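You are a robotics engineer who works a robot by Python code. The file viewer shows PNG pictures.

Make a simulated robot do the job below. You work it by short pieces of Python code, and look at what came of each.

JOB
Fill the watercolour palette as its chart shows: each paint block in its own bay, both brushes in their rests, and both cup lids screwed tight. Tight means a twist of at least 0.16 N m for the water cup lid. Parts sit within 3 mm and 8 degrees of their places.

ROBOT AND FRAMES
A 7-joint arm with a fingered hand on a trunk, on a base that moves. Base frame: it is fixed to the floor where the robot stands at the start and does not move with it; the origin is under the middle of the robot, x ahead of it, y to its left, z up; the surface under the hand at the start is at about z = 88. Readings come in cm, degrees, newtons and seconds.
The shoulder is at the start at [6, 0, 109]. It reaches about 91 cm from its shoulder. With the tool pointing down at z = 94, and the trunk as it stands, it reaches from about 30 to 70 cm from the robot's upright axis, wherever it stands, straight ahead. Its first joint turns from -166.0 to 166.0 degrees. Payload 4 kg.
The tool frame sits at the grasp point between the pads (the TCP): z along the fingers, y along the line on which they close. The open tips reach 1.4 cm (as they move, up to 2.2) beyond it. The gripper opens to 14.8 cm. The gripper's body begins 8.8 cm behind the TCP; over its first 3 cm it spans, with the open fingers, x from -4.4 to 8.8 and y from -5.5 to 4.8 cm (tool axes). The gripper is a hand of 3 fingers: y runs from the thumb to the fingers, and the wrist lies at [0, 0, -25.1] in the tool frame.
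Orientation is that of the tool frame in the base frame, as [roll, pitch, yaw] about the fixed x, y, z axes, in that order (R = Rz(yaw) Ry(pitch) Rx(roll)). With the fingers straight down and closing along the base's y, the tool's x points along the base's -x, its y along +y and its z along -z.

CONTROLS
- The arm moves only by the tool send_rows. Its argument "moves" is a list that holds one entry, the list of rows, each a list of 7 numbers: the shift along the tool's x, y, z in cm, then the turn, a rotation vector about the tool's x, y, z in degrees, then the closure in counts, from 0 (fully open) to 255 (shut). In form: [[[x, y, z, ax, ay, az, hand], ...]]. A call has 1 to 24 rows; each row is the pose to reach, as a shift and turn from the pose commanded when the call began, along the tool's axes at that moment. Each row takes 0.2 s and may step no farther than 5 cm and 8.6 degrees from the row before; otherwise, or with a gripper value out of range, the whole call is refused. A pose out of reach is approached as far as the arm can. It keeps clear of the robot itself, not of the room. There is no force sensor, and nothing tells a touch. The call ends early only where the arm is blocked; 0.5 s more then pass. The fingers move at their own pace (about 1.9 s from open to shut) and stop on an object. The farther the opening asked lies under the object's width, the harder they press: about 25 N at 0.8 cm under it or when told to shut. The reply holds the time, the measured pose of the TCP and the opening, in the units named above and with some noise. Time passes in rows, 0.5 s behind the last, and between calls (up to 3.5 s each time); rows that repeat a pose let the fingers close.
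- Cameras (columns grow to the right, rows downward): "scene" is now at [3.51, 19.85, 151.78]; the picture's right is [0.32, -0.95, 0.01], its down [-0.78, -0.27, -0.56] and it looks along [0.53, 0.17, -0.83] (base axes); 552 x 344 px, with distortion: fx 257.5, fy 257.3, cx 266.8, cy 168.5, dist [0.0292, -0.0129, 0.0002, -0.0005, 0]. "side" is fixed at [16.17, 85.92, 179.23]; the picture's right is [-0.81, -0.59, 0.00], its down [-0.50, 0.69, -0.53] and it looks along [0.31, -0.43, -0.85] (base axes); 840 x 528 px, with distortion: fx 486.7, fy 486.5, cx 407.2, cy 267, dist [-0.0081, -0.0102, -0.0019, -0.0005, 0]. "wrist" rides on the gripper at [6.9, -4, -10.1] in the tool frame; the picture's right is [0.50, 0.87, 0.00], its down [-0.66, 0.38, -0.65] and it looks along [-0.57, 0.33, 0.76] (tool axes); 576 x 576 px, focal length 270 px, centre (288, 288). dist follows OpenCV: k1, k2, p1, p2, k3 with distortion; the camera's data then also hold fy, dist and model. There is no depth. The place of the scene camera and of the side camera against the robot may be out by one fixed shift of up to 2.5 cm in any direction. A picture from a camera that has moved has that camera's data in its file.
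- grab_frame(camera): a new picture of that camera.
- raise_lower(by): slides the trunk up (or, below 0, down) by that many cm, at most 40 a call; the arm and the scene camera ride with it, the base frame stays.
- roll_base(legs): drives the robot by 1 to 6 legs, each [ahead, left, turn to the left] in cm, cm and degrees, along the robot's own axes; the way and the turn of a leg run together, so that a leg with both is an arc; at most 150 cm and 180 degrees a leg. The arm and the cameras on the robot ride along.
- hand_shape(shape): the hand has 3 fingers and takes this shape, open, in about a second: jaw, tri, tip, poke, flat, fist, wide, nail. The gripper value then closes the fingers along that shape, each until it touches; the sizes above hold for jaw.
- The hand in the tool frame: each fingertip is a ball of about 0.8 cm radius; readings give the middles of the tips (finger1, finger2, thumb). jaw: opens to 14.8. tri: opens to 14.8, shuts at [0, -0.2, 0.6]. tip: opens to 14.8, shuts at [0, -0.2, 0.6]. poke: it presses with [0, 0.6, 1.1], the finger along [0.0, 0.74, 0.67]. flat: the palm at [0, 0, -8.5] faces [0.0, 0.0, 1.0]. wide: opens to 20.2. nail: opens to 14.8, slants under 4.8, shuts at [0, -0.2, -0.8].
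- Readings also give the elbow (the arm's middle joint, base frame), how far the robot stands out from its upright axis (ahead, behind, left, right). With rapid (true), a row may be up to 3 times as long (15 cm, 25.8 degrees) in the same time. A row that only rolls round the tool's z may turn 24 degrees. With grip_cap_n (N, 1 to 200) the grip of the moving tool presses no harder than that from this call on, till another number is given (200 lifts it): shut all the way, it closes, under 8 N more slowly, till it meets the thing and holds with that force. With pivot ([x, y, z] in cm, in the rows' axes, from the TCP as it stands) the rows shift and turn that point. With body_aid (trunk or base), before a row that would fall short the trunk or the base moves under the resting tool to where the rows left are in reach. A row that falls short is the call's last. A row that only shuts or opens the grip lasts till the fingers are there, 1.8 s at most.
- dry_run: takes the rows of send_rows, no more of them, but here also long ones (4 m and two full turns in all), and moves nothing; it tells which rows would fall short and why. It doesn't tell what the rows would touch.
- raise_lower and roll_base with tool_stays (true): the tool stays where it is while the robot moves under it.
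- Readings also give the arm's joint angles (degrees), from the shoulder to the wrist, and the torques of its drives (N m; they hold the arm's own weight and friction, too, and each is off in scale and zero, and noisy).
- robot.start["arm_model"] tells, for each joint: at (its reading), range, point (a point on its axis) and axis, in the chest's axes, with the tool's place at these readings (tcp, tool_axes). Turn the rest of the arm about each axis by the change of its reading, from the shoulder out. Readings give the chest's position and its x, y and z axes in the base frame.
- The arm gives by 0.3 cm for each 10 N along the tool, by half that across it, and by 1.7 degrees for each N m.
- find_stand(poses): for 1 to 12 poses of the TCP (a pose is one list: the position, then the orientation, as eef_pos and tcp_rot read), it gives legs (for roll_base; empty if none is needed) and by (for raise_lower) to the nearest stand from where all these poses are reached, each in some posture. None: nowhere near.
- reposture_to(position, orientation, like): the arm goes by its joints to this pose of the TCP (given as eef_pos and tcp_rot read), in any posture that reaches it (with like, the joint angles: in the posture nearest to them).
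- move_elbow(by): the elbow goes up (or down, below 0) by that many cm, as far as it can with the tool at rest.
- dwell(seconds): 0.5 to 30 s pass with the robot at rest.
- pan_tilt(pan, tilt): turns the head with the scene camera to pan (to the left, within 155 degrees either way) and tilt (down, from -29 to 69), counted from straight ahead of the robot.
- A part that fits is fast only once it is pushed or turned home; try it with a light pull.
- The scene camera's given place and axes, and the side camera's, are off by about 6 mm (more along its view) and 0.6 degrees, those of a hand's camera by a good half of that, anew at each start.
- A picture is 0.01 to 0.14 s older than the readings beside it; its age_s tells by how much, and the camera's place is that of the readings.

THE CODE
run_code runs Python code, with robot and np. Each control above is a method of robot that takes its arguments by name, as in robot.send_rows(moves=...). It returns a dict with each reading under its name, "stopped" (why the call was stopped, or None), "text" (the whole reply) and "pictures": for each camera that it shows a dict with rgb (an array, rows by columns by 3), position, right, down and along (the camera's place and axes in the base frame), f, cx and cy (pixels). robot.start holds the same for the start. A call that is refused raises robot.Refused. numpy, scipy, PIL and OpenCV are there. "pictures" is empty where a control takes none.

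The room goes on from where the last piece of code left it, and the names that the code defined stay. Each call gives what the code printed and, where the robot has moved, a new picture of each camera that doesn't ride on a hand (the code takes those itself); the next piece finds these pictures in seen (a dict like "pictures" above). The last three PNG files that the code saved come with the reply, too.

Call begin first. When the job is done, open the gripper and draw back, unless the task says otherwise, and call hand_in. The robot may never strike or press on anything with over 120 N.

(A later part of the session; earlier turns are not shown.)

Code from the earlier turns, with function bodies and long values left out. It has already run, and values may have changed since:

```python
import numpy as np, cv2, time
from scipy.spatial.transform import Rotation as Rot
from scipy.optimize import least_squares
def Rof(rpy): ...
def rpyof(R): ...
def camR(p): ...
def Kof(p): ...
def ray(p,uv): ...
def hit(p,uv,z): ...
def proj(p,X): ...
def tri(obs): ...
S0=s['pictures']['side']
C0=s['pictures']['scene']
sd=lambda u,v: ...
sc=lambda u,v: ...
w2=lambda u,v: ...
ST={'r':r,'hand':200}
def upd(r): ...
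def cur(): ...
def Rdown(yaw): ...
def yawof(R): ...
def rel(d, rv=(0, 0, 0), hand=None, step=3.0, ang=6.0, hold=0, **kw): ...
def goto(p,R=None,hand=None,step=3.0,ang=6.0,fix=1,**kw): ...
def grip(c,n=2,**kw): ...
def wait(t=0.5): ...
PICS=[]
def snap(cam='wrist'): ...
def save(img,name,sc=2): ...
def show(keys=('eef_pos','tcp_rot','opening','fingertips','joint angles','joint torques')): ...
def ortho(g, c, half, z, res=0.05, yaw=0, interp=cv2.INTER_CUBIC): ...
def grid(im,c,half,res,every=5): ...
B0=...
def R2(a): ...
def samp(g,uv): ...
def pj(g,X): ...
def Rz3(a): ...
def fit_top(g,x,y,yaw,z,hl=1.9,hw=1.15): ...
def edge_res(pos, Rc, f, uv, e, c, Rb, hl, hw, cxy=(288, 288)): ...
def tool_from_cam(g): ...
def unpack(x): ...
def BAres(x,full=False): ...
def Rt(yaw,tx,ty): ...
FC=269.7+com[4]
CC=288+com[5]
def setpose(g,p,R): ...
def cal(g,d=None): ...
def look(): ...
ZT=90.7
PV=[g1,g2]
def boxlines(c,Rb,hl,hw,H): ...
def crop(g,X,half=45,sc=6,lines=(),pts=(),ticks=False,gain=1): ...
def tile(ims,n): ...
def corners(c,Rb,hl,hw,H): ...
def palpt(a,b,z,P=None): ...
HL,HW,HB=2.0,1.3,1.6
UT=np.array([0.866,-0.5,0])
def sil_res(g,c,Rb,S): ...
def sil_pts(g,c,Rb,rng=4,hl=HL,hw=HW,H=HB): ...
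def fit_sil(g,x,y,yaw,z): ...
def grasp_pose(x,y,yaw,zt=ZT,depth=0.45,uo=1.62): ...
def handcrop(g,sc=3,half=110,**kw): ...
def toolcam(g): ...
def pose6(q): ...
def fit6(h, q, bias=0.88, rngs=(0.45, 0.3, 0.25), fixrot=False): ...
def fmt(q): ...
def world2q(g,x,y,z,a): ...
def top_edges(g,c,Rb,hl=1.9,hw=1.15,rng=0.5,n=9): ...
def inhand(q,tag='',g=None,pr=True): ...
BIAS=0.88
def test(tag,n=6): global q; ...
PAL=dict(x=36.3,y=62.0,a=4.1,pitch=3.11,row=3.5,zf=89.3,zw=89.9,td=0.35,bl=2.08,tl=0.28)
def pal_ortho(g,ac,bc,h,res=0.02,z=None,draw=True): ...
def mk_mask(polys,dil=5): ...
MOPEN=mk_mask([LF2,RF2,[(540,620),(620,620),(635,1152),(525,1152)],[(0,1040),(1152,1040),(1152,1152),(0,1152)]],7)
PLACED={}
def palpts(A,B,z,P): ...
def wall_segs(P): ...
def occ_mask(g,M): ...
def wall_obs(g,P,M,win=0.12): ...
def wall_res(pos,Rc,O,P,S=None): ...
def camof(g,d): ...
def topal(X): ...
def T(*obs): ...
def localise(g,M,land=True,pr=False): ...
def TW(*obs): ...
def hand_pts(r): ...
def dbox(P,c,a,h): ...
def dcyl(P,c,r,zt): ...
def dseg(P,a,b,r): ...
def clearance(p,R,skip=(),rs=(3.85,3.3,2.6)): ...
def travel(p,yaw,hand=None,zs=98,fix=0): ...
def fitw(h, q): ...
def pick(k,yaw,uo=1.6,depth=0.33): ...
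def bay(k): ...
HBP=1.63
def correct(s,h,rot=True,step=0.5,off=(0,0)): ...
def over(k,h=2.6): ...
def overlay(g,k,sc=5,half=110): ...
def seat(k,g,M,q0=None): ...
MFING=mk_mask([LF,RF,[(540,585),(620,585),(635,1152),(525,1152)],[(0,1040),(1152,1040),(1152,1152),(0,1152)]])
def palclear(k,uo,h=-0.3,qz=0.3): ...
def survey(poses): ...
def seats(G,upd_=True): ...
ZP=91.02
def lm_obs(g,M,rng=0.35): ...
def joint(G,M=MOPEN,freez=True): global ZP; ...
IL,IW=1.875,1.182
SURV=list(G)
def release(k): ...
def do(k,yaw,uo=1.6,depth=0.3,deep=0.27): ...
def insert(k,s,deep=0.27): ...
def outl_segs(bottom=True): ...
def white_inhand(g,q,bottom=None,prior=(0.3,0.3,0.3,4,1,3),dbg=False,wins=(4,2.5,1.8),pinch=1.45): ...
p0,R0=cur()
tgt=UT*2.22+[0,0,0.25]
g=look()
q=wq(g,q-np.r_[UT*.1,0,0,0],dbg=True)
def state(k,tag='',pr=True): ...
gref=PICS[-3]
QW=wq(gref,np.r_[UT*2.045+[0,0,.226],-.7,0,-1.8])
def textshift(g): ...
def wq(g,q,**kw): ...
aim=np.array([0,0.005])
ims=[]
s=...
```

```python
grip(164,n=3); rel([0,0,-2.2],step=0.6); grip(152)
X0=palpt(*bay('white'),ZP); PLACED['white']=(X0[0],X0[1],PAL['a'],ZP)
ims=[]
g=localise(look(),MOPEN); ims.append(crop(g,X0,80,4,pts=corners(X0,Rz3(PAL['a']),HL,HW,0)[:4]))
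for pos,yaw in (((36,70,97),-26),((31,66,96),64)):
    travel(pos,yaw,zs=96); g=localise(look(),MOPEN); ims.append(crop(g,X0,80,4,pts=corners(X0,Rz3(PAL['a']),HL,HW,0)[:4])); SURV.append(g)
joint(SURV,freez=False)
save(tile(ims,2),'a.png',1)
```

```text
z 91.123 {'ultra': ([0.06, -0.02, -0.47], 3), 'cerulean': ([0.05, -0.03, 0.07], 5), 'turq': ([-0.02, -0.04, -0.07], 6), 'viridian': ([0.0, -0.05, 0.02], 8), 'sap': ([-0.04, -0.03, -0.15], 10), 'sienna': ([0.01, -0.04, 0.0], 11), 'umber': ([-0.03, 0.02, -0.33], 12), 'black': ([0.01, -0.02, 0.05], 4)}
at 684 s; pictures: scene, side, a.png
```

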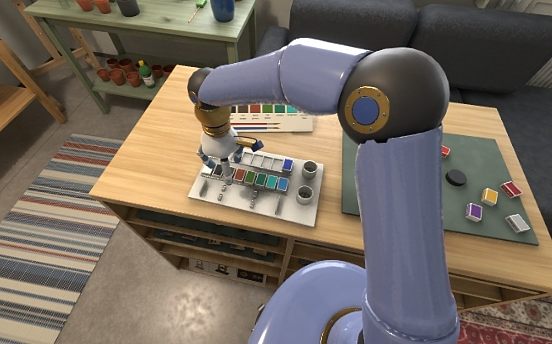

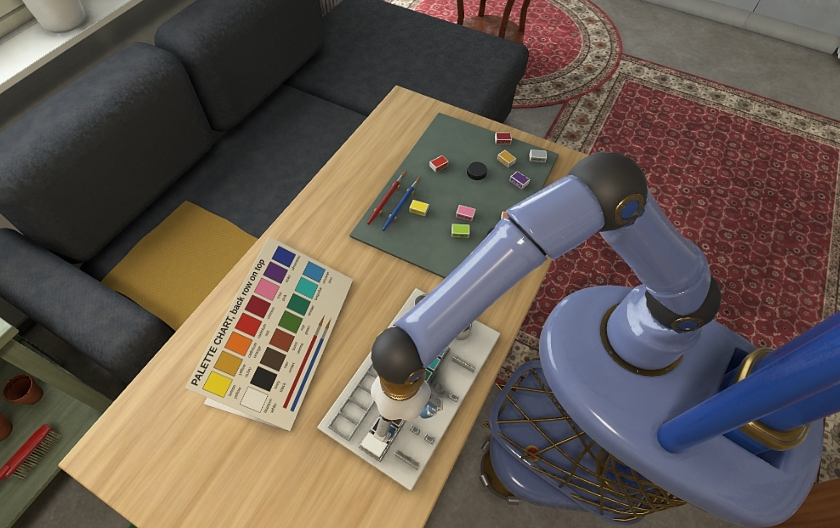

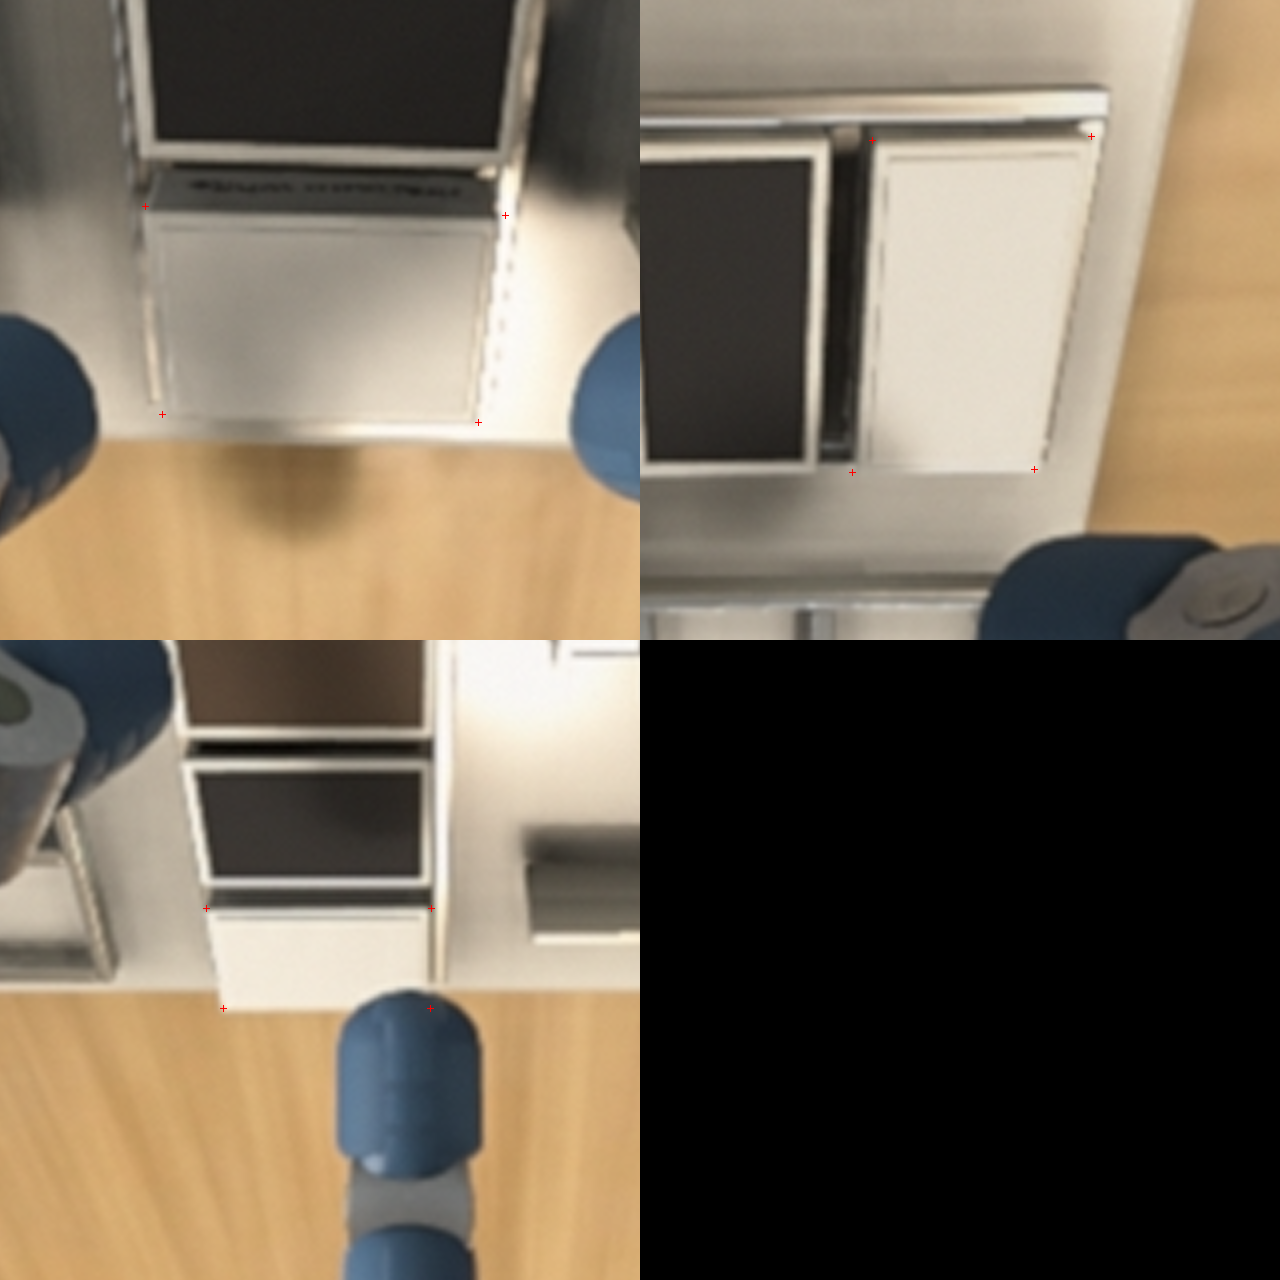

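```python
def occ_mask(g,M):
    M=M.copy()
    for k,(x,y,a,z) in PLACED.items():
        if 'have' in g and k not in g['have']: continue
        X=np.array(corners(np.array([x,y,z]),Rz3(a),HL+.03,HW+.03,1.1)); 
        if ((X-g['position'])@g['along']).min()<1: continue
        cv2.fillConvexPoly(M,cv2.convexHull(np.round(pj(g,X)).astype(np.int32)),1)
    return M
do('violet',B0['violet'][2]-120)
do('pink',B0['pink'][2]-120); show()
```

```text
== violet
over u 1.795 v 0.095 z 2.716 | roll -0.1 pitch -0.0 yaw 0.2 [15 19 15 19] 0.037 5.91 [3.79 3.75 3.79]
down u 1.591 v -0.083 z 0.427 | roll -0.1 pitch 0.2 yaw 0.2 [15 19 15 19] 0.033 5.91 [3.79 3.75 3.79]
down2 u 1.566 v 0.047 z 0.288 | roll -0.0 pitch -0.1 yaw 0.1 [15 19 15 19] 0.024 5.91 [3.79 3.75 3.79]
held u 1.421 v 0.149 z 0.275 | roll -0.5 pitch 0.6 yaw 0.3 [11 19 14 19] 0.045 4.36 [3.25 2.68 2.96]
over   ea 0.116 eb -0.189 h 2.579 rot [-0.1  0.3  0.5] | u 1.469 v 0.088 z 0.198 | roll 0.2 pitch -0.4 yaw 0.7 | n 19 lm 6
0.1    ea 0.004 eb 0.013 h 0.106 rot [0.3 0.4 0. ] | u 1.432 v 0.101 z 0.258 | roll -0.4 pitch -0.4 yaw 0.6 | n 18 lm 7
-0.10  ea 0.000 eb 0.001 h -0.182 rot [ 3.5 -1.1  0.8] | u 1.458 v 0.140 z 0.310 | roll -3.4 pitch 1.0 yaw 1.4 | n 18 lm 6
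-0.27  ea 0.008 eb 0.032 h -0.311 rot [ 0.5 -1.2  0.1] | u 1.411 v 0.149 z 0.331 | roll -0.5 pitch 1.2 yaw 0.8 | n 18 lm 7
seat violet [-0.006 -0.039 91.125] [0.  0.1 0.1]
seat violet [-0.007 -0.043 91.132] [-0.5  0.3  0.2]
z 91.123 {'ultra': ([0.05, -0.03, -0.5], 5), 'cerulean': ([0.04, -0.04, 0.04], 7), 'turq': ([-0.03, -0.04, -0.08], 7), 'viridian': ([-0.0, -0.05, 0.0], 8), 'sap': ([-0.04, -0.03, -0.16], 11), 'sienna': ([0.0, -0.04, -0.0], 13), 'umber': ([-0.03, 0.02, -0.34], 14), 'black': ([0.0, -0.02, 0.03], 4), 'violet': ([-0.02, -0.04, 0.05], 2)}
== pink
over u 1.756 v -0.116 z 2.540 | roll 0.4 pitch -0.4 yaw 0.2 [15 19 15 19] 0.045 5.93 [3.8  3.85 3.85]
down u 1.611 v 0.059 z 0.373 | roll 0.1 pitch 0.1 yaw -0.4 [15 19 15 19] 0.042 5.93 [3.8  3.85 3.85]
held u 1.455 v -0.017 z 0.326 | roll -0.3 pitch -1.0 yaw -2.1 [ 8 19  4 19] 0.085 4.54 [3.09 2.77 2.99]
over   ea 0.239 eb -0.365 h 2.865 rot [-2.7  1.7 -1.2] | u 1.636 v -0.089 z 0.041 | roll 2.6 pitch -1.6 yaw -1.4 | n 14 lm 8
0.1    ea -0.027 eb -0.019 h -0.034 rot [3.6 0.2 0.2] | u 1.450 v -0.018 z 0.367 | roll -3.9 pitch -0.4 yaw -1.5 | n 15 lm 7
-0.10  ea -0.010 eb 0.028 h -0.116 rot [3.2 0.6 0.2] | u 1.461 v -0.019 z 0.347 | roll -3.4 pitch -0.7 yaw -1.5 | n 15 lm 8
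-0.27  ea 0.001 eb -0.116 h -0.079 rot [2.6 0.4 0.1] | u 1.542 v -0.051 z 0.215 | roll -2.9 pitch -0.6 yaw -1.6 | n 15 lm 8
blocked, again
0.1    ea 0.062 eb 0.063 h 0.128 rot [2.1 0.6 0.2] | u 1.504 v -0.033 z 0.280 | roll -2.4 pitch -0.8 yaw -1.4 | n 15 lm 7
0.1    ea 0.022 eb -0.000 h 0.162 rot [ 2.8  0.7 -0.2] | u 1.501 v -0.033 z 0.283 | roll -2.7 pitch -0.9 yaw -1.4 | n 14 lm 8
-0.10  ea -0.003 eb -0.058 h -0.125 rot [ 2.9  0.5 -0.2] | u 1.510 v -0.037 z 0.273 | roll -2.8 pitch -0.6 yaw -1.4 | n 15 lm 7
-0.27  ea -0.013 eb 0.032 h -0.415 rot [ 3.1  0.1 -0.4] | u 1.450 v -0.017 z 0.367 | roll -3.0 pitch -0.3 yaw -1.6 | n 15 lm 8
seat pink [-0.022 -0.053 91.143] [ 1.   0.1 -0. ]
seat pink [-0.025 -0.067 91.189] [0.5 0.2 0.1]
z 91.123 {'ultra': ([0.04, -0.03, -0.5], 7), 'cerulean': ([0.03, -0.04, 0.03], 9), 'turq': ([-0.04, -0.03, -0.06], 9), 'viridian': ([-0.01, -0.05, -0.01], 9), 'sap': ([-0.04, -0.03, -0.17], 11), 'sienna': ([0.0, -0.04, -0.0], 14), 'umber': ([-0.03, 0.02, -0.33], 16), 'black': ([-0.0, -0.03, 0.07], 6), 'violet': ([-0.02, -0.04, 0.07], 4), 'pink': ([-0.03, -0.04, -0.0], 2)}
{'eef_pos': [39.55, 60.42, 95.9], 'tcp_rot': [-179.8, 0.2, -114.9], 'opening': 5.97, 'fingertips': [[3.25, 1.82, 0.58], [-3.27, 1.81, 0.59], [-0.03, -3.79, 0.66]], 'joint angles': [-19.4, 37.5, 33.5, 88.8, -21.9, 60.0, -97.3], 'joint torques': [-0.21, -15.78, 1.77, -6.11, -0.02, -0.08, 0.02]}
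at 762 s; pictures: scene, side, violet.png, pink.png
```

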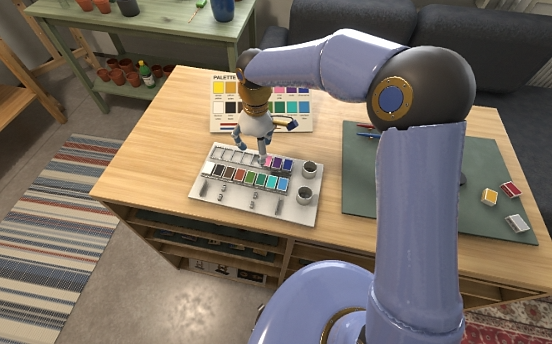

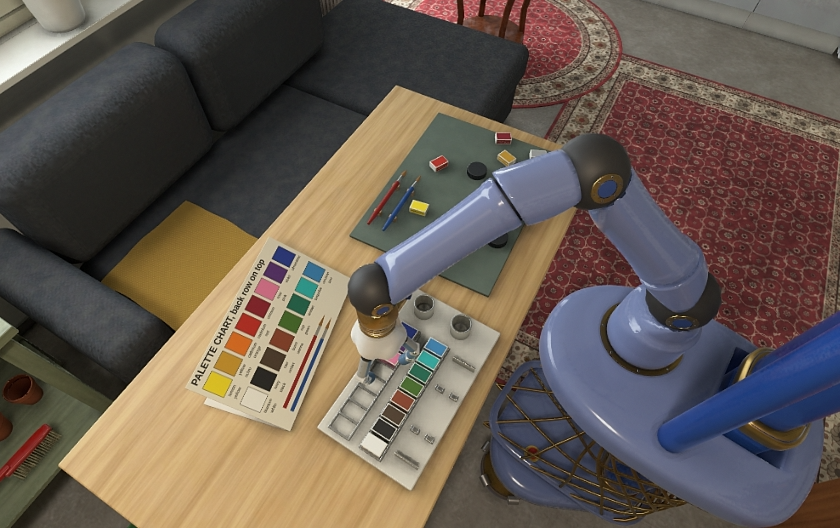

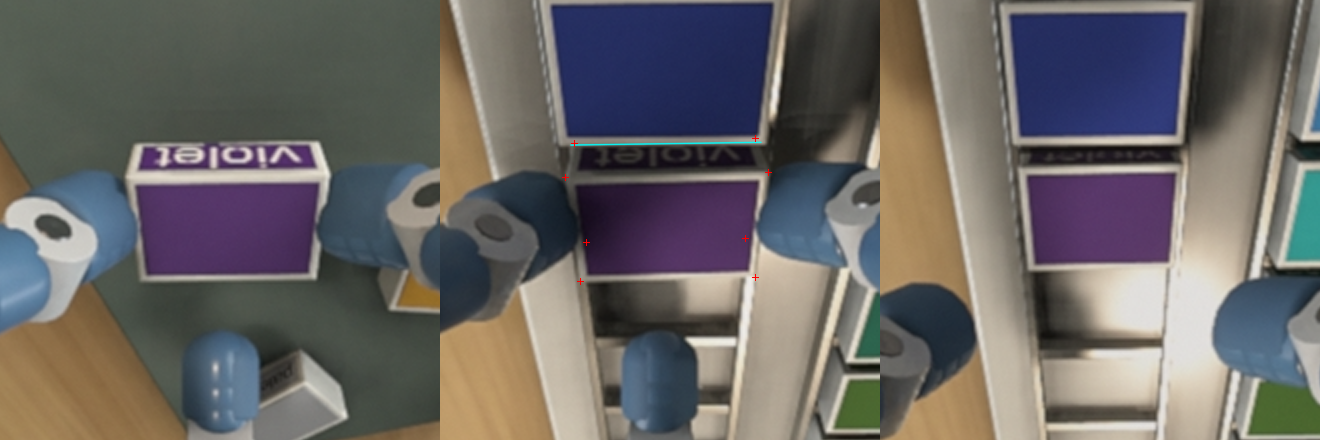

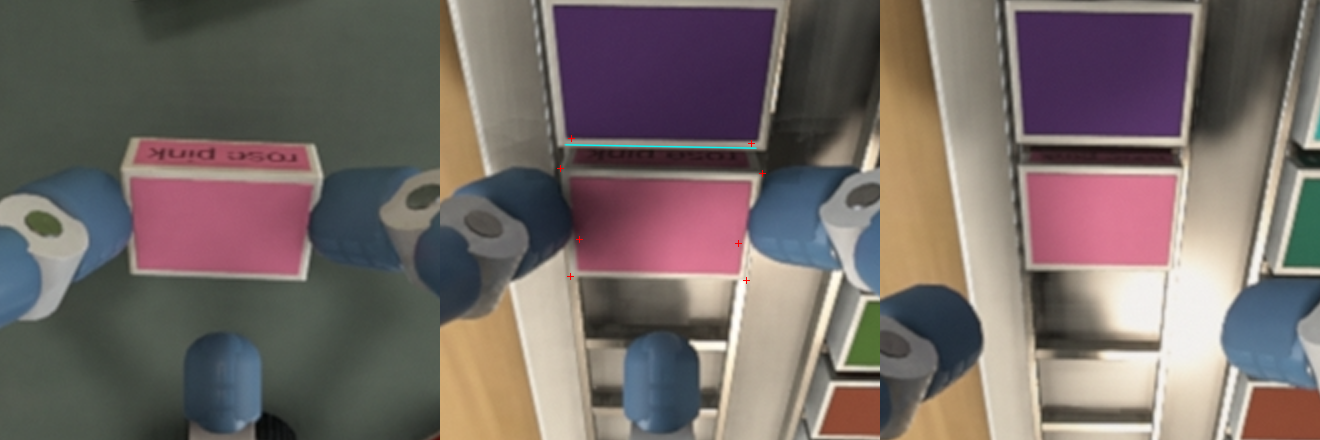

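```python
do('crimson',B0['crimson'][2]-120); show()
do('red',B0['red'][2]-300); show()
```

```text
== crimson
over u 1.590 v 0.029 z 2.800 | roll 0.7 pitch 0.1 yaw -0.1 [15 19 15 19] 0.036 5.97 [3.72 3.74 3.79]
down u 1.605 v -0.058 z 0.366 | roll 0.3 pitch -0.0 yaw -0.1 [15 19 15 19] 0.029 5.97 [3.72 3.74 3.79]
held u 1.453 v 0.018 z 0.373 | roll -0.2 pitch 0.7 yaw -0.7 [ 9 19 11 19] 0.028 4.36 [3.01 2.63 2.99]
over   ea 0.130 eb 0.004 h 2.467 rot [-0.7 -1.1 -0.9] | u 1.453 v -0.007 z 0.337 | roll 0.7 pitch 1.0 yaw -0.7 | n 13 lm 7
0.1    ea 0.018 eb 0.030 h 0.051 rot [-0.4 -1.   0.1] | u 1.420 v 0.003 z 0.393 | roll 0.3 pitch 0.8 yaw -0.6 | n 13 lm 7
-0.10  ea -0.045 eb 0.071 h -0.041 rot [-0.4 -1.   0.1] | u 1.423 v 0.002 z 0.388 | roll 0.3 pitch 0.8 yaw -0.7 | n 12 lm 7
-0.27  ea 0.007 eb 0.005 h -0.276 rot [-0.1 -1.  -0. ] | u 1.417 v -0.008 z 0.398 | roll 0.1 pitch 0.8 yaw -0.8 | n 13 lm 6
seat crimson [-0.018 -0.006 91.079] [0.1 0.2 0.1]
seat crimson [-0.017 -0.018 91.082] [-0.5  0.2  0.2]
z 91.124 {'ultra': ([0.04, -0.03, -0.5], 7), 'cerulean': ([0.03, -0.04, 0.03], 9), 'turq': ([-0.04, -0.04, -0.05], 11), 'viridian': ([-0.01, -0.04, 0.04], 11), 'sap': ([-0.05, -0.03, -0.17], 12), 'sienna': ([-0.0, -0.04, -0.01], 14), 'umber': ([-0.03, 0.02, -0.33], 17), 'black': ([-0.0, -0.03, 0.02], 7), 'violet': ([-0.03, -0.04, 0.1], 6), 'pink': ([-0.03, -0.04, -0.03], 4), 'crimson': ([-0.02, -0.03, 0.1], 2)}
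{'eef_pos': [39.35, 63.47, 96.11], 'tcp_rot': [-179.8, 0.1, -115.1], 'opening': 5.98, 'fingertips': [[3.28, 1.86, 0.54], [-3.36, 1.93, 0.56], [-0.08, -3.84, 0.68]], 'joint angles': [-24.5, 40.1, 31.9, 83.0, -21.9, 62.9, -95.0], 'joint torques': [-0.22, -16.89, 1.71, -6.2, -0.03, -0.03, 0.02]}
== red
over u 1.533 v 0.105 z 2.986 | roll 0.3 pitch 0.7 yaw 0.1 [15 19 15 19] 0.049 5.98 [3.77 3.87 3.84]
down u 1.553 v 0.060 z 0.212 | roll 0.2 pitch 0.4 yaw 0.1 [15 19 15 19] 0.038 5.98 [3.77 3.87 3.84]
held u 1.436 v 0.076 z 0.213 | roll -0.1 pitch 0.8 yaw 0.4 [14 19 14 19] 0.055 4.34 [3.12 2.57 2.88]
over   ea 0.027 eb 0.027 h 2.614 rot [ 0.3 -1.5 -0.1] | u 1.424 v 0.078 z 0.218 | roll -0.1 pitch 1.4 yaw -0.0 | n 11 lm 6
0.1    ea -0.042 eb -0.066 h 0.030 rot [-0.9 -0.3 -0.2] | u 1.418 v 0.076 z 0.267 | roll 0.7 pitch 0.1 yaw -0.4 | n 11 lm 5
0.1    ea -0.006 eb -0.008 h 0.114 rot [-1.  -1.2  0.1] | u 1.421 v 0.091 z 0.253 | roll 0.8 pitch 0.9 yaw 0.4 | n 11 lm 6
-0.10  ea 0.038 eb 0.049 h -0.095 rot [-1.1 -1.  -0.8] | u 1.405 v 0.054 z 0.251 | roll 0.8 pitch 0.8 yaw -0.5 | n 11 lm 6
-0.27  ea -0.008 eb 0.020 h -0.212 rot [-0.5 -0.9 -0.5] | u 1.408 v 0.062 z 0.259 | roll 0.2 pitch 0.7 yaw -0.3 | n 11 lm 5
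seat red [-0.021 -0.006 91.091] [-0.   0.1  0.1]
seat red [-0.025 -0.028 91.124] [-1.3 -0.6 -0.1]
z 91.125 {'ultra': ([0.04, -0.04, -0.51], 7), 'cerulean': ([0.03, -0.04, 0.03], 9), 'turq': ([-0.04, -0.04, -0.05], 11), 'viridian': ([-0.01, -0.05, 0.03], 12), 'sap': ([-0.05, -0.03, -0.16], 14), 'sienna': ([-0.0, -0.04, 0.0], 15), 'umber': ([-0.04, 0.02, -0.33], 17), 'black': ([-0.01, -0.03, 0.02], 8), 'violet': ([-0.03, -0.04, 0.09], 6), 'pink': ([-0.03, -0.04, -0.04], 6), 'crimson': ([-0.02, -0.03, 0.13], 4), 'red': ([-0.02, -0.03, 0.07], 2)}
{'eef_pos': [39.46, 66.42, 95.92], 'tcp_rot': [-179.6, -0.1, -116.2], 'opening': 5.79, 'fingertips': [[3.24, 1.83, 0.61], [-3.26, 1.9, 0.56], [-0.02, -3.71, 0.65]], 'joint angles': [-29.0, 43.8, 30.8, 76.1, -22.3, 65.9, -92.6], 'joint torques': [-0.18, -17.76, 1.79, -6.14, -0.03, -0.05, 0.03]}
at 844 s; pictures: scene, side, crimson.png, red.png
```

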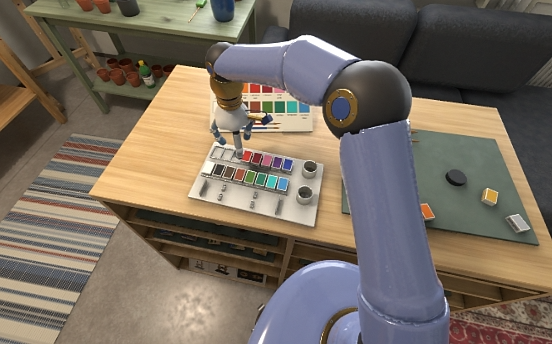

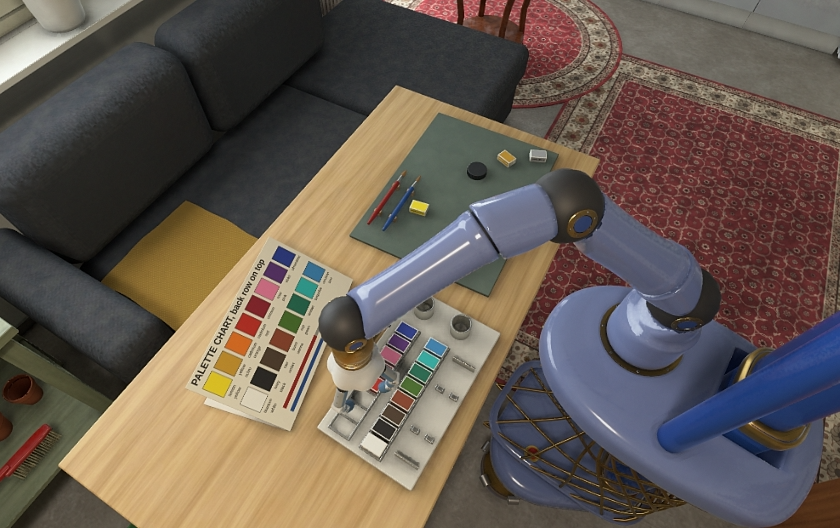

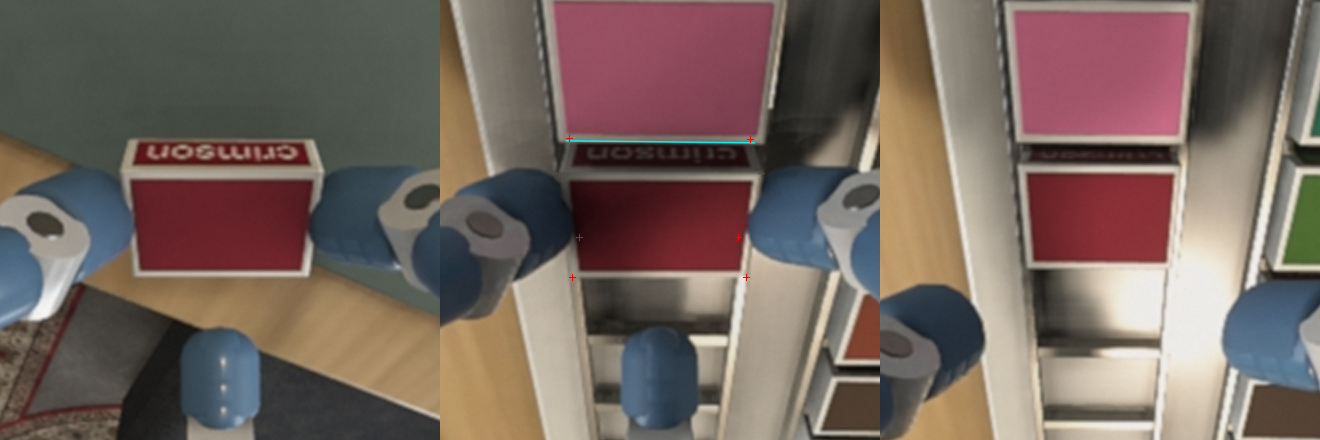

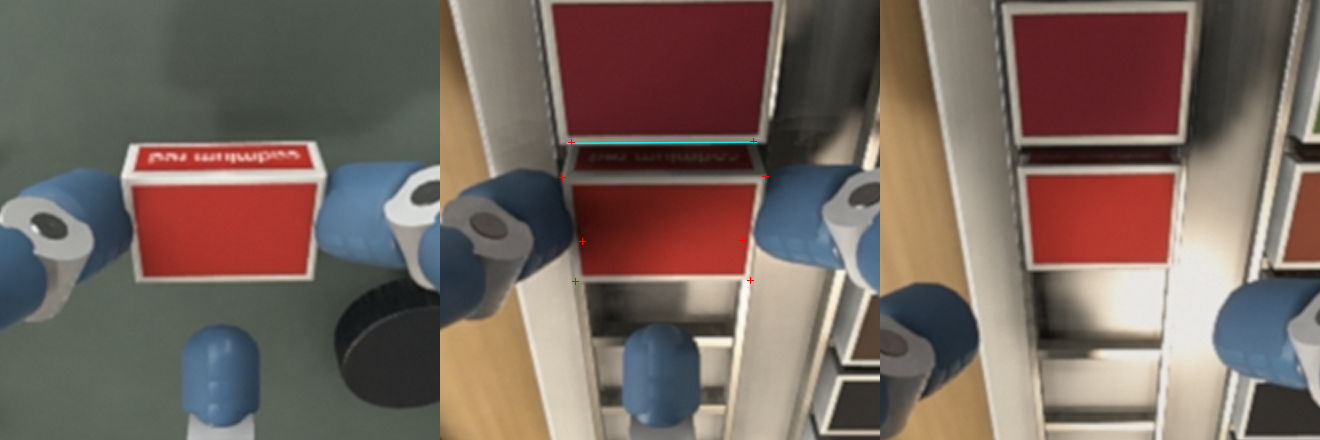

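```python
print('chart bottom left',hit(PV[1],[w2(441,712)],88.2),hit(PV[0],[w2(493,766)],88.2),'bottom right',hit(PV[0],[w2(232,469)],88.2))
TW((PV[0],w2(493,766)),(PV[1],w2(441,712)),(S0,sd(362,1052)))
print('top left');TW((PV[0],w2(303,897)),(S0,sd(48,918)),(C0,sc(240,60)))
print('top right');TW((S0,sd(298,470)),(C0,sc(637,61)))
do('orange',B0['orange'][2]-120); show()
```

```text
chart bottom left [[46.693 79.898 88.2  ]] [[46.559 80.091 88.2  ]] bottom right [[57.988 47.601 88.2  ]]
[46.69 80.53 87.84] [[-0.2, -0.5], [1.1, 0.5], [-0.5, -0.6]]
top left
[63.51 86.01 97.68] [[-0.9, 0.1], [-1.0, -2.6], [-1.3, 1.3]]
top right
[74.72 54.39 97.63] [[-1.3, -3.6], [-1.3, 2.0]]
== orange
over u 1.546 v -0.084 z 2.646 | roll -0.5 pitch -0.0 yaw -0.0 [15 19 15 19] 0.039 5.79 [3.72 3.77 3.71]
down u 1.578 v 0.048 z 0.264 | roll -0.1 pitch -0.1 yaw -0.1 [15 19 15 19] 0.031 5.79 [3.72 3.77 3.71]
held u 1.451 v 0.063 z 0.259 | roll -0.5 pitch 0.4 yaw -0.5 [13 19 14 19] 0.032 4.33 [3.11 2.74 2.85]
over   ea -0.001 eb 0.129 h 2.678 rot [ 0.8 -1.1 -0.2] | u 1.447 v 0.037 z 0.228 | roll -0.8 pitch 1.0 yaw -0.6 | n 8 lm 5
0.1    ea -0.034 eb 0.012 h -0.059 rot [-0.5 -0.2  0.6] | u 1.448 v 0.032 z 0.278 | roll 0.2 pitch 0.2 yaw -0.2 | n 7 lm 4
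-0.10  ea 0.037 eb 0.020 h -0.013 rot [ 0.2 -0.1  0.4] | u 1.443 v 0.032 z 0.241 | roll -0.3 pitch 0.1 yaw -0.4 | n 7 lm 4
-0.27  ea -0.041 eb 0.018 h -0.337 rot [-0.5  0.3  0.1] | u 1.426 v 0.021 z 0.267 | roll 0.3 pitch -0.2 yaw -0.7 | n 7 lm 4
seat orange [-0.038 -0.004 91.101] [0.2 0.  0.2]
seat orange [-0.043 -0.028 91.152] [-1.2 -1.  -0.5]
z 91.126 {'ultra': ([0.04, -0.04, -0.51], 7), 'cerulean': ([0.03, -0.04, 0.02], 9), 'turq': ([-0.04, -0.04, -0.05], 11), 'viridian': ([-0.02, -0.05, 0.03], 12), 'sap': ([-0.05, -0.03, -0.16], 15), 'sienna': ([-0.01, -0.04, 0.01], 17), 'umber': ([-0.04, 0.02, -0.33], 18), 'black': ([-0.01, -0.03, 0.02], 8), 'violet': ([-0.03, -0.05, 0.09], 6), 'pink': ([-0.03, -0.04, -0.04], 6), 'crimson': ([-0.02, -0.03, 0.13], 5), 'red': ([-0.02, -0.03, 0.05], 4), 'orange': ([-0.04, -0.02, -0.02], 2)}
{'eef_pos': [39.12, 69.88, 95.88], 'tcp_rot': [180.0, -0.3, -115.2], 'opening': 5.86, 'fingertips': [[3.31, 1.99, 0.64], [-3.29, 1.92, 0.47], [0.0, -3.76, 0.56]], 'joint angles': [-32.3, 48.3, 32.2, 68.2, -24.3, 69.9, -91.5], 'joint torques': [-0.25, -18.47, 1.93, -6.3, -0.05, -0.03, 0.02]}
at 880 s; pictures: scene, side, orange.png
```

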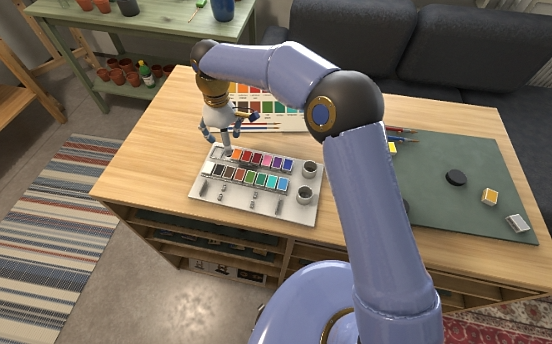

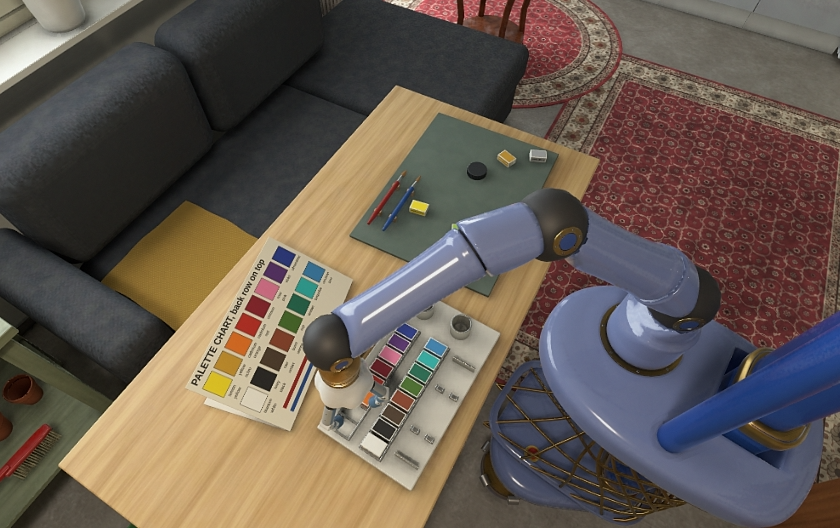

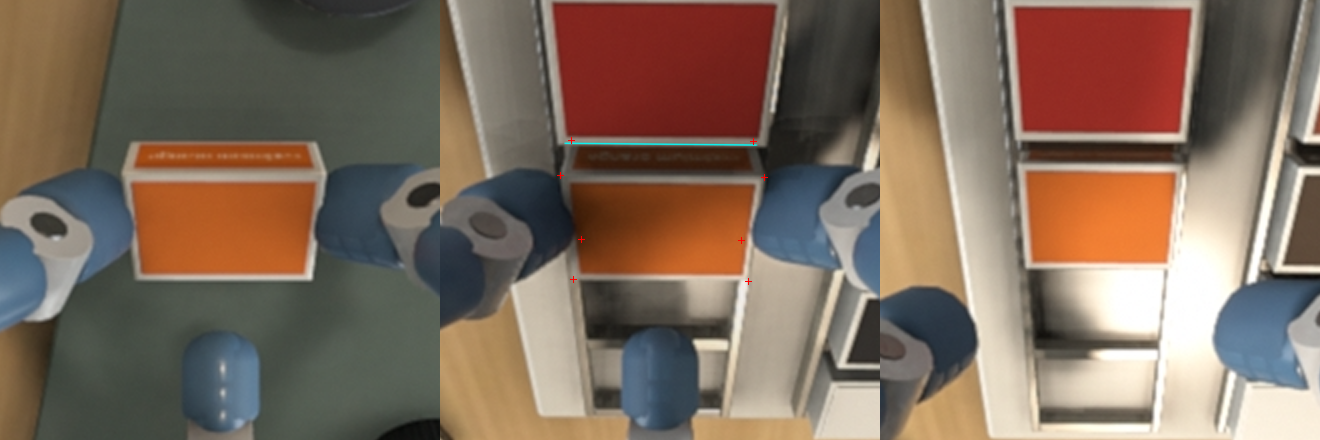

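```python
do('ochre',B0['ochre'][2]-120); show()
x,y,a=B0['lemon']; yaw=a+150-360; p,R=grasp_pose(x,y,yaw,ZT,0.35,1.35)
print(clearance(p,R,['lemon'],rs=(3.05,2.4,2.0)))
travel(p+[0,0,2.6],yaw,hand=179); g=look(); f=fit_top(g,x,y,a,ZT); print(f['q'],f['n']); show(); save(g['rgb'][100:420,100:480],'a.png',3)
```

```text
== ochre
over u 1.576 v 0.055 z 2.883 | roll 0.2 pitch 0.2 yaw 0.4 [15 19 15 19] 0.05 5.86 [3.86 3.81 3.76]
down u 1.520 v -0.064 z 0.217 | roll 0.2 pitch 0.4 yaw -0.2 [15 19 15 19] 0.045 5.86 [3.86 3.81 3.76]
down2 u 1.596 v 0.003 z 0.223 | roll 0.3 pitch 0.3 yaw -0.3 [15 19 15 19] 0.03 5.86 [3.86 3.81 3.76]
held u 1.465 v -0.010 z 0.223 | roll -0.0 pitch 0.9 yaw -0.8 [ 9 19 14 19] 0.047 4.39 [2.97 2.81 3.01]
over   ea 0.216 eb -0.028 h 2.765 rot [-1.8 -1.4 -0.5] | u 1.603 v -0.073 z -0.030 | roll 1.7 pitch 0.9 yaw -0.5 | n 3 lm 5
0.1    ea -0.085 eb -0.030 h 0.175 rot [-0.3 -1.1 -0.1] | u 1.445 v -0.021 z 0.246 | roll 0.3 pitch 0.7 yaw -0.6 | n 2 lm 4
0.1    ea 0.091 eb -0.119 h 0.177 rot [-2.5 -0.2  1.2] | u 1.631 v -0.084 z -0.013 | roll 2.4 pitch -0.3 yaw 0.6 | n 2 lm 5
0.1    ea 0.059 eb -0.145 h 0.322 rot [-7.6  0.5  0.5] | u 1.659 v -0.117 z -0.077 | roll 7.3 pitch -1.0 yaw 1.0 | n 1 lm 5
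0.1    ea -0.050 eb 0.067 h 0.091 rot [-11.3   0.7  -0.8] | u 1.443 v -0.081 z 0.224 | roll 11.3 pitch -0.8 yaw -0.4 | n 1 lm 5
0.1    ea 0.053 eb -0.035 h 0.106 rot [-6.2  0.1  1.2] | u 1.488 v -0.052 z 0.205 | roll 5.9 pitch -0.4 yaw 0.2 | n 2 lm 5
-0.10  ea -0.008 eb 0.018 h -0.129 rot [-6.1  0.2  1.3] | u 1.476 v -0.052 z 0.223 | roll 5.9 pitch -0.5 yaw 0.4 | n 2 lm 5
-0.27  ea -0.010 eb -0.000 h -0.261 rot [-5.   0.3  1.3] | u 1.488 v -0.060 z 0.209 | roll 4.7 pitch -0.6 yaw 0.3 | n 2 lm 5
seat ochre [-0.038  0.027 91.121] [ 0.1 -0.4  0.1]
seat ochre [-0.033  0.022 91.126] [-0.3  0.3  0.2]
z 91.127 {'ultra': ([0.04, -0.04, -0.51], 7), 'cerulean': ([0.03, -0.04, 0.03], 9), 'turq': ([-0.04, -0.04, -0.05], 11), 'viridian': ([-0.02, -0.05, 0.03], 12), 'sap': ([-0.05, -0.03, -0.16], 15), 'sienna': ([-0.01, -0.04, 0.02], 18), 'umber': ([-0.04, 0.02, -0.31], 20), 'black': ([-0.01, -0.03, 0.02], 9), 'violet': ([-0.03, -0.05, 0.09], 6), 'pink': ([-0.03, -0.04, -0.04], 6), 'crimson': ([-0.02, -0.03, 0.13], 5), 'red': ([-0.02, -0.03, 0.04], 5), 'orange': ([-0.03, -0.02, 0.02], 4), 'ochre': ([-0.04, 0.02, 0.17], 2)}
{'eef_pos': [38.66, 73.0, 95.77], 'tcp_rot': [-179.7, -0.1, -114.9], 'opening': 6.11, 'fingertips': [[3.33, 1.92, 0.58], [-3.28, 1.98, 0.62], [0.01, -3.82, 0.68]], 'joint angles': [-37.0, 52.7, 31.7, 59.8, -25.4, 73.4, -90.4], 'joint torques': [-0.21, -19.75, 1.86, -6.4, -0.03, -0.03, 0.04]}
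(np.float64(1.38), 'holderblue0.29')
[57.077 23.309 15.486  1.837  1.137] 44
{'eef_pos': [55.8, 23.1, 93.43], 'tcp_rot': [180.0, -0.3, -14.3], 'opening': 4.45, 'fingertips': [[2.54, 1.49, 0.61], [-2.59, 1.59, 0.59], [-0.03, -3.07, 0.59]], 'joint angles': [-12.6, 43.1, -24.4, 81.1, 19.7, 60.0, 88.0], 'joint torques': [-0.25, -17.71, -3.11, -6.43, 0.04, -0.03, 0.02]}
at 940 s; pictures: scene, side, ochre.png, a.png
```

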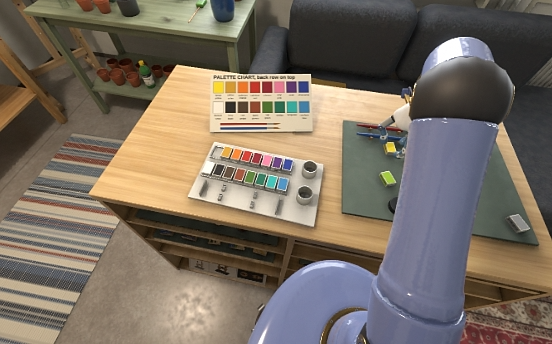

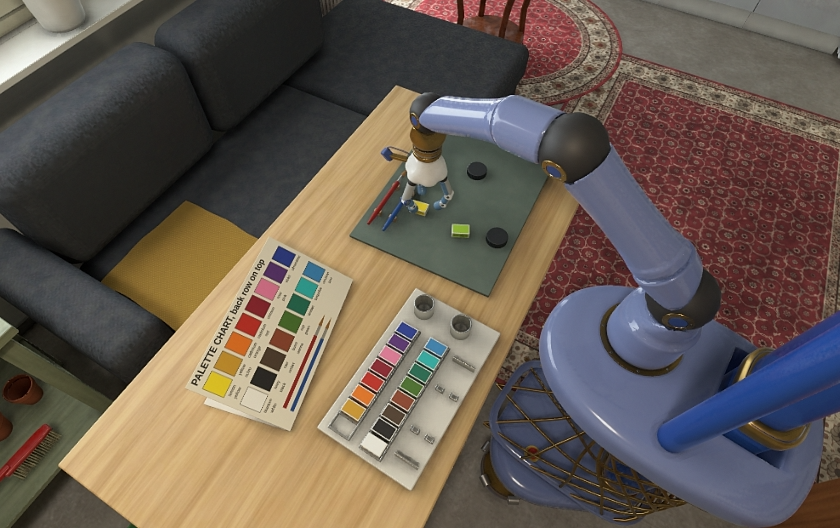

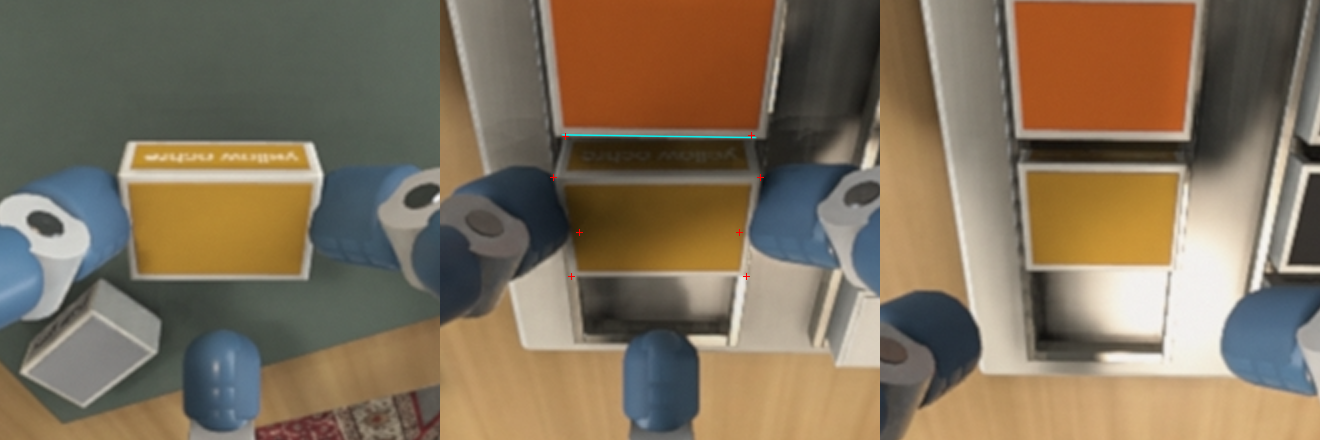

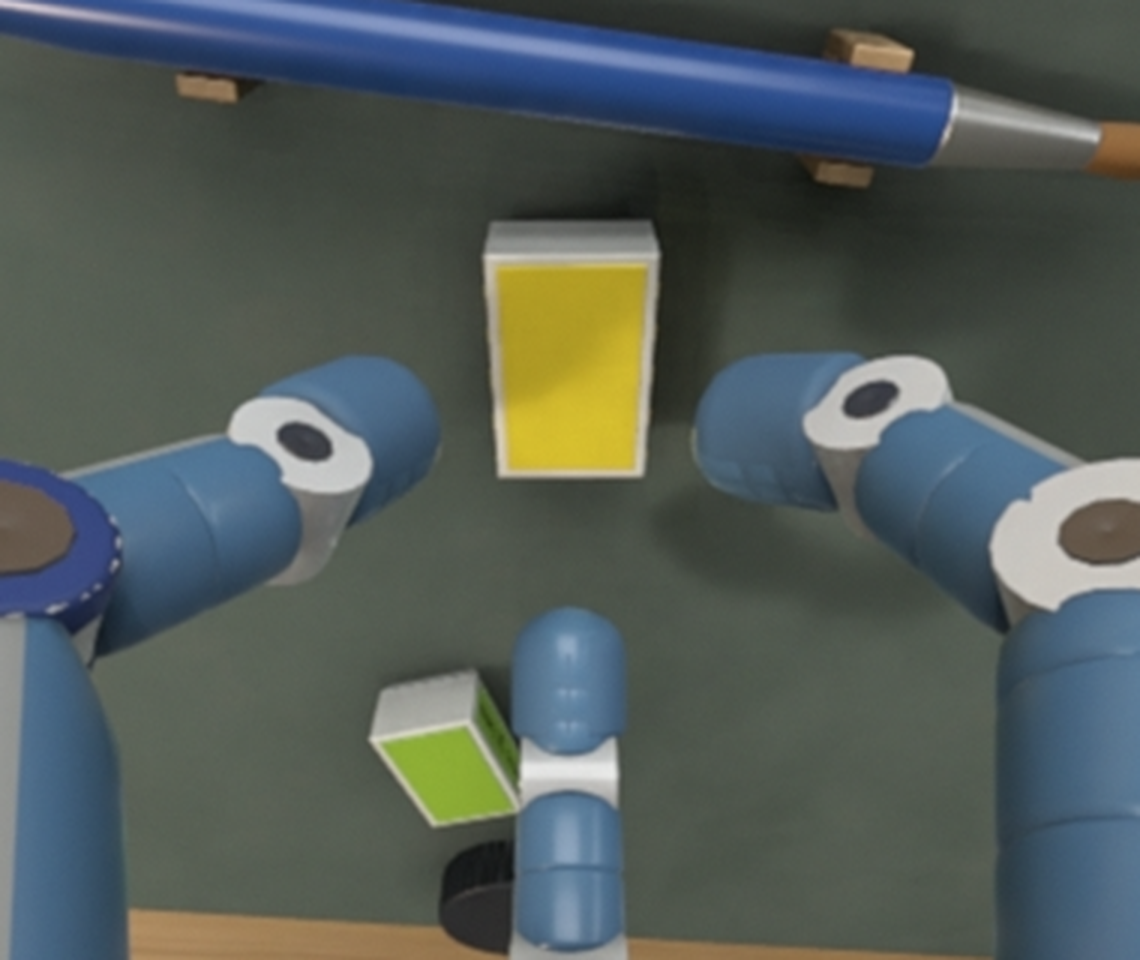

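```python
c=g['tR'].T@(np.r_[f['q'][:2],ZT]-g['tp']); tgt=UT*1.3+[0,0,0.2]; print(c)
rel(c-tgt,step=0.8); grip(212,n=3,grip_cap_n=3); wait(1.0); show(('opening','fingertips'))
rel([0,0,-1.5],step=0.6); g=look(); ims=[handcrop(g,2)]
p0,R0=cur(); goto(p0+[-4.2,6.0,0],fix=0,step=1.5); rel([0,0,1.42],step=0.5); grip(185,n=3); rel([0,0,-3],step=0.8); g=look(); ims.append(handcrop(g,2))
f=fit_top(g,x-4.2,y+6,a,ZT); print(f['q'],f['n']); B0['lemon']=tuple(f['q'][:3]); save(tile(ims,2),'a.png',1)
och=[gg for gg in PICS[-30:] if gg['tp'][1]>60 and gg['r']['opening']<5]
def top_edges_c(g,c,Rb,hl,hw,rng,n=15):
    out=[]; ts=np.arange(-rng,rng+.15,0.015); col=np.median(samp(g,pj(g,c+np.array([[a,b,0] for a in(-.8,0,.8) for b in(-.4,0,.4)])@Rb.T)),0)
    sat=lambda p:(p[...,2]+3)/(p[...,0]+3)
    for e,(nx,ny) in enumerate([(1,0),(0,1),(-1,0),(0,-1)]):
        nrm=np.array([nx,ny,0.]); tan=np.array([-ny,nx,0.]); h=hl if nx else hw; L=(hw if nx else hl)-0.2
        X=c+((h+ts)[None,:,None]*nrm+np.linspace(-L,L,n if nx else n+4)[:,None,None]*tan)@Rb.T; UV=pj(g,X); SG=sat(samp(g,UV))
        for uv,sg in zip(UV,SG):
            lv=(sg[:4].mean()+0.88)/2; j=np.argmax(sg>lv)
            if j==0 or sg[:4].mean()>0.6 or sg[j:j+9].max()>1.1 or sg[j:j+9].max()<0.75: continue
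            ff=(lv-sg[j-1])/(sg[j]-sg[j-1]); out.append((e,uv[j-1]+ff*(uv[j]-uv[j-1])))
    return out,col
def fit6c(h,q,bias):
    q=np.array(q,float); Rc=camR(h)
    for rng in (0.4,0.28,0.25):
        E,col=top_edges_c(h,*pose6(q),IL-0.04,IW-0.04,rng); e=np.array([a for a,b in E]); uv=np.array([b for a,b in E])
        o=least_squares(lambda q:np.r_[edge_res(h['position'],Rc,FC,uv,e,*pose6(q),IL,IW,(CC,CC))-bias,q[4]/1.5],q,loss='cauchy',f_scale=0.2); q=o.x
    return q,dict(n=np.bincount(e[abs(o.fun[:-1])<0.4],minlength=4),rms=np.median(abs(o.fun)))
for gg in [x for x in PICS[-30:] if x['tp'][1]<0 and x['tp'][2]<93.5][-2:]+och:
    q0=np.r_[UT*1.47+[0,0,.22],0,0,0]; q1,i1=fit6(toolcam(gg),q0,BIAS); q2,i2=fit6c(toolcam(gg),q0,0.7); print(gg['id'],fmt(q1),i1['n'],'||',fmt(q2),i2['n'])
```

```text
[ 1.148 -0.602  2.797]
{'opening': 2.95, 'fingertips': [[1.96, 1.22, 0.53], [-1.38, 0.84, 0.39], [0.02, -2.18, 0.49]]}
[52.925 29.286 15.525  1.799  1.122] 44
333 u 1.520 v -0.064 z 0.217 | roll 0.2 pitch 0.4 yaw -0.2 [15 19 15 19] || u 1.435 v -0.069 z 0.349 | roll 0.4 pitch 0.2 yaw -0.2 [15 19 15 19]
334 u 1.596 v 0.003 z 0.223 | roll 0.3 pitch 0.3 yaw -0.3 [15 19 15 19] || u 1.511 v -0.000 z 0.354 | roll 0.6 pitch 0.1 yaw -0.1 [15 19 15 19]
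326 u 1.448 v 0.032 z 0.278 | roll 0.2 pitch 0.2 yaw -0.2 [15 19  7 19] || u 1.399 v 0.030 z 0.350 | roll 0.6 pitch 0.0 yaw -0.1 [12 19 10 19]
327 u 1.443 v 0.032 z 0.241 | roll -0.3 pitch 0.1 yaw -0.4 [14 19  3 19] || u 1.386 v 0.034 z 0.326 | roll -0.1 pitch -0.0 yaw -0.4 [10 19 10 19]
328 u 1.426 v 0.021 z 0.267 | roll 0.3 pitch -0.2 yaw -0.7 [14 19  7 19] || u 1.376 v 0.021 z 0.337 | roll 0.7 pitch -0.1 yaw -0.7 [11 19 10 19]
336 u 1.603 v -0.073 z -0.030 | roll 1.8 pitch 0.9 yaw -0.5 [13 17  3 19] || u 1.370 v -0.021 z 0.353 | roll 0.7 pitch 0.6 yaw -0.6 [10 19 10 19]
337 u 1.447 v -0.022 z 0.243 | roll 0.3 pitch 0.7 yaw -0.6 [12 19  3 19] || u 1.368 v -0.021 z 0.357 | roll 0.7 pitch 0.5 yaw -0.6 [11 19 10 19]
338 u 1.450 v -0.023 z 0.238 | roll 0.4 pitch 0.7 yaw -0.6 [12 19  3 19] || u 1.368 v -0.021 z 0.357 | roll 0.7 pitch 0.5 yaw -0.6 [10 19 10 19]
339 u 1.446 v -0.021 z 0.246 | roll 0.3 pitch 0.7 yaw -0.6 [12 19  3 19] || u 1.368 v -0.021 z 0.356 | roll 0.7 pitch 0.5 yaw -0.5 [ 9 19 10 19]
340 u 1.484 v -0.033 z 0.185 | roll 0.8 pitch 0.6 yaw -0.5 [12 19  2 19] || u 1.368 v -0.021 z 0.358 | roll 0.7 pitch 0.5 yaw -0.6 [11 19 10 19]
341 u 1.516 v -0.048 z 0.171 | roll 0.8 pitch 0.0 yaw 0.4 [14 19  2 19] || u 1.407 v -0.031 z 0.340 | roll 0.6 pitch 0.3 yaw 0.0 [10 19 10 19]
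342 u 1.500 v -0.060 z 0.172 | roll 7.4 pitch -0.1 yaw 0.2 [14 16  3 19] || u 1.400 v -0.050 z 0.320 | roll 7.4 pitch -0.2 yaw 0.5 [10 19 10 19]
343 u 1.620 v -0.105 z -0.013 | roll 6.8 pitch -1.0 yaw 0.9 [15 18  1 19] || u 1.419 v -0.062 z 0.307 | roll 5.3 pitch -0.6 yaw 0.5 [10 19 10 19]
344 u 1.503 v -0.108 z 0.217 | roll 8.8 pitch -1.2 yaw 0.5 [15 18  3 19] || u 1.443 v -0.113 z 0.288 | roll 9.7 pitch -1.3 yaw 0.9 [12 19 10 19]
345 u 1.443 v -0.081 z 0.224 | roll 11.3 pitch -0.8 yaw -0.4 [15 17  3 19] || u 1.376 v -0.083 z 0.312 | roll 11.7 pitch -0.9 yaw -0.2 [12 19 10 19]
346 u 1.446 v -0.045 z 0.196 | roll 5.6 pitch -0.8 yaw -0.7 [15 19  3 19] || u 1.361 v -0.038 z 0.320 | roll 5.7 pitch -0.7 yaw -0.8 [11 19 10 19]
347 u 1.488 v -0.052 z 0.204 | roll 5.9 pitch -0.4 yaw 0.2 [14 19  3 19] || u 1.407 v -0.047 z 0.327 | roll 5.9 pitch -0.5 yaw 0.5 [11 19 10 19]
348 u 1.476 v -0.052 z 0.223 | roll 5.9 pitch -0.5 yaw 0.4 [14 19  5 19] || u 1.409 v -0.050 z 0.327 | roll 5.9 pitch -0.5 yaw 0.5 [11 19 10 19]
349 u 1.488 v -0.060 z 0.209 | roll 4.7 pitch -0.6 yaw 0.3 [15 19  5 19] || u 1.418 v -0.057 z 0.321 | roll 4.8 pitch -0.4 yaw 0.3 [11 19 10 19]
at 951 s; pictures: scene, side, a.png
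```

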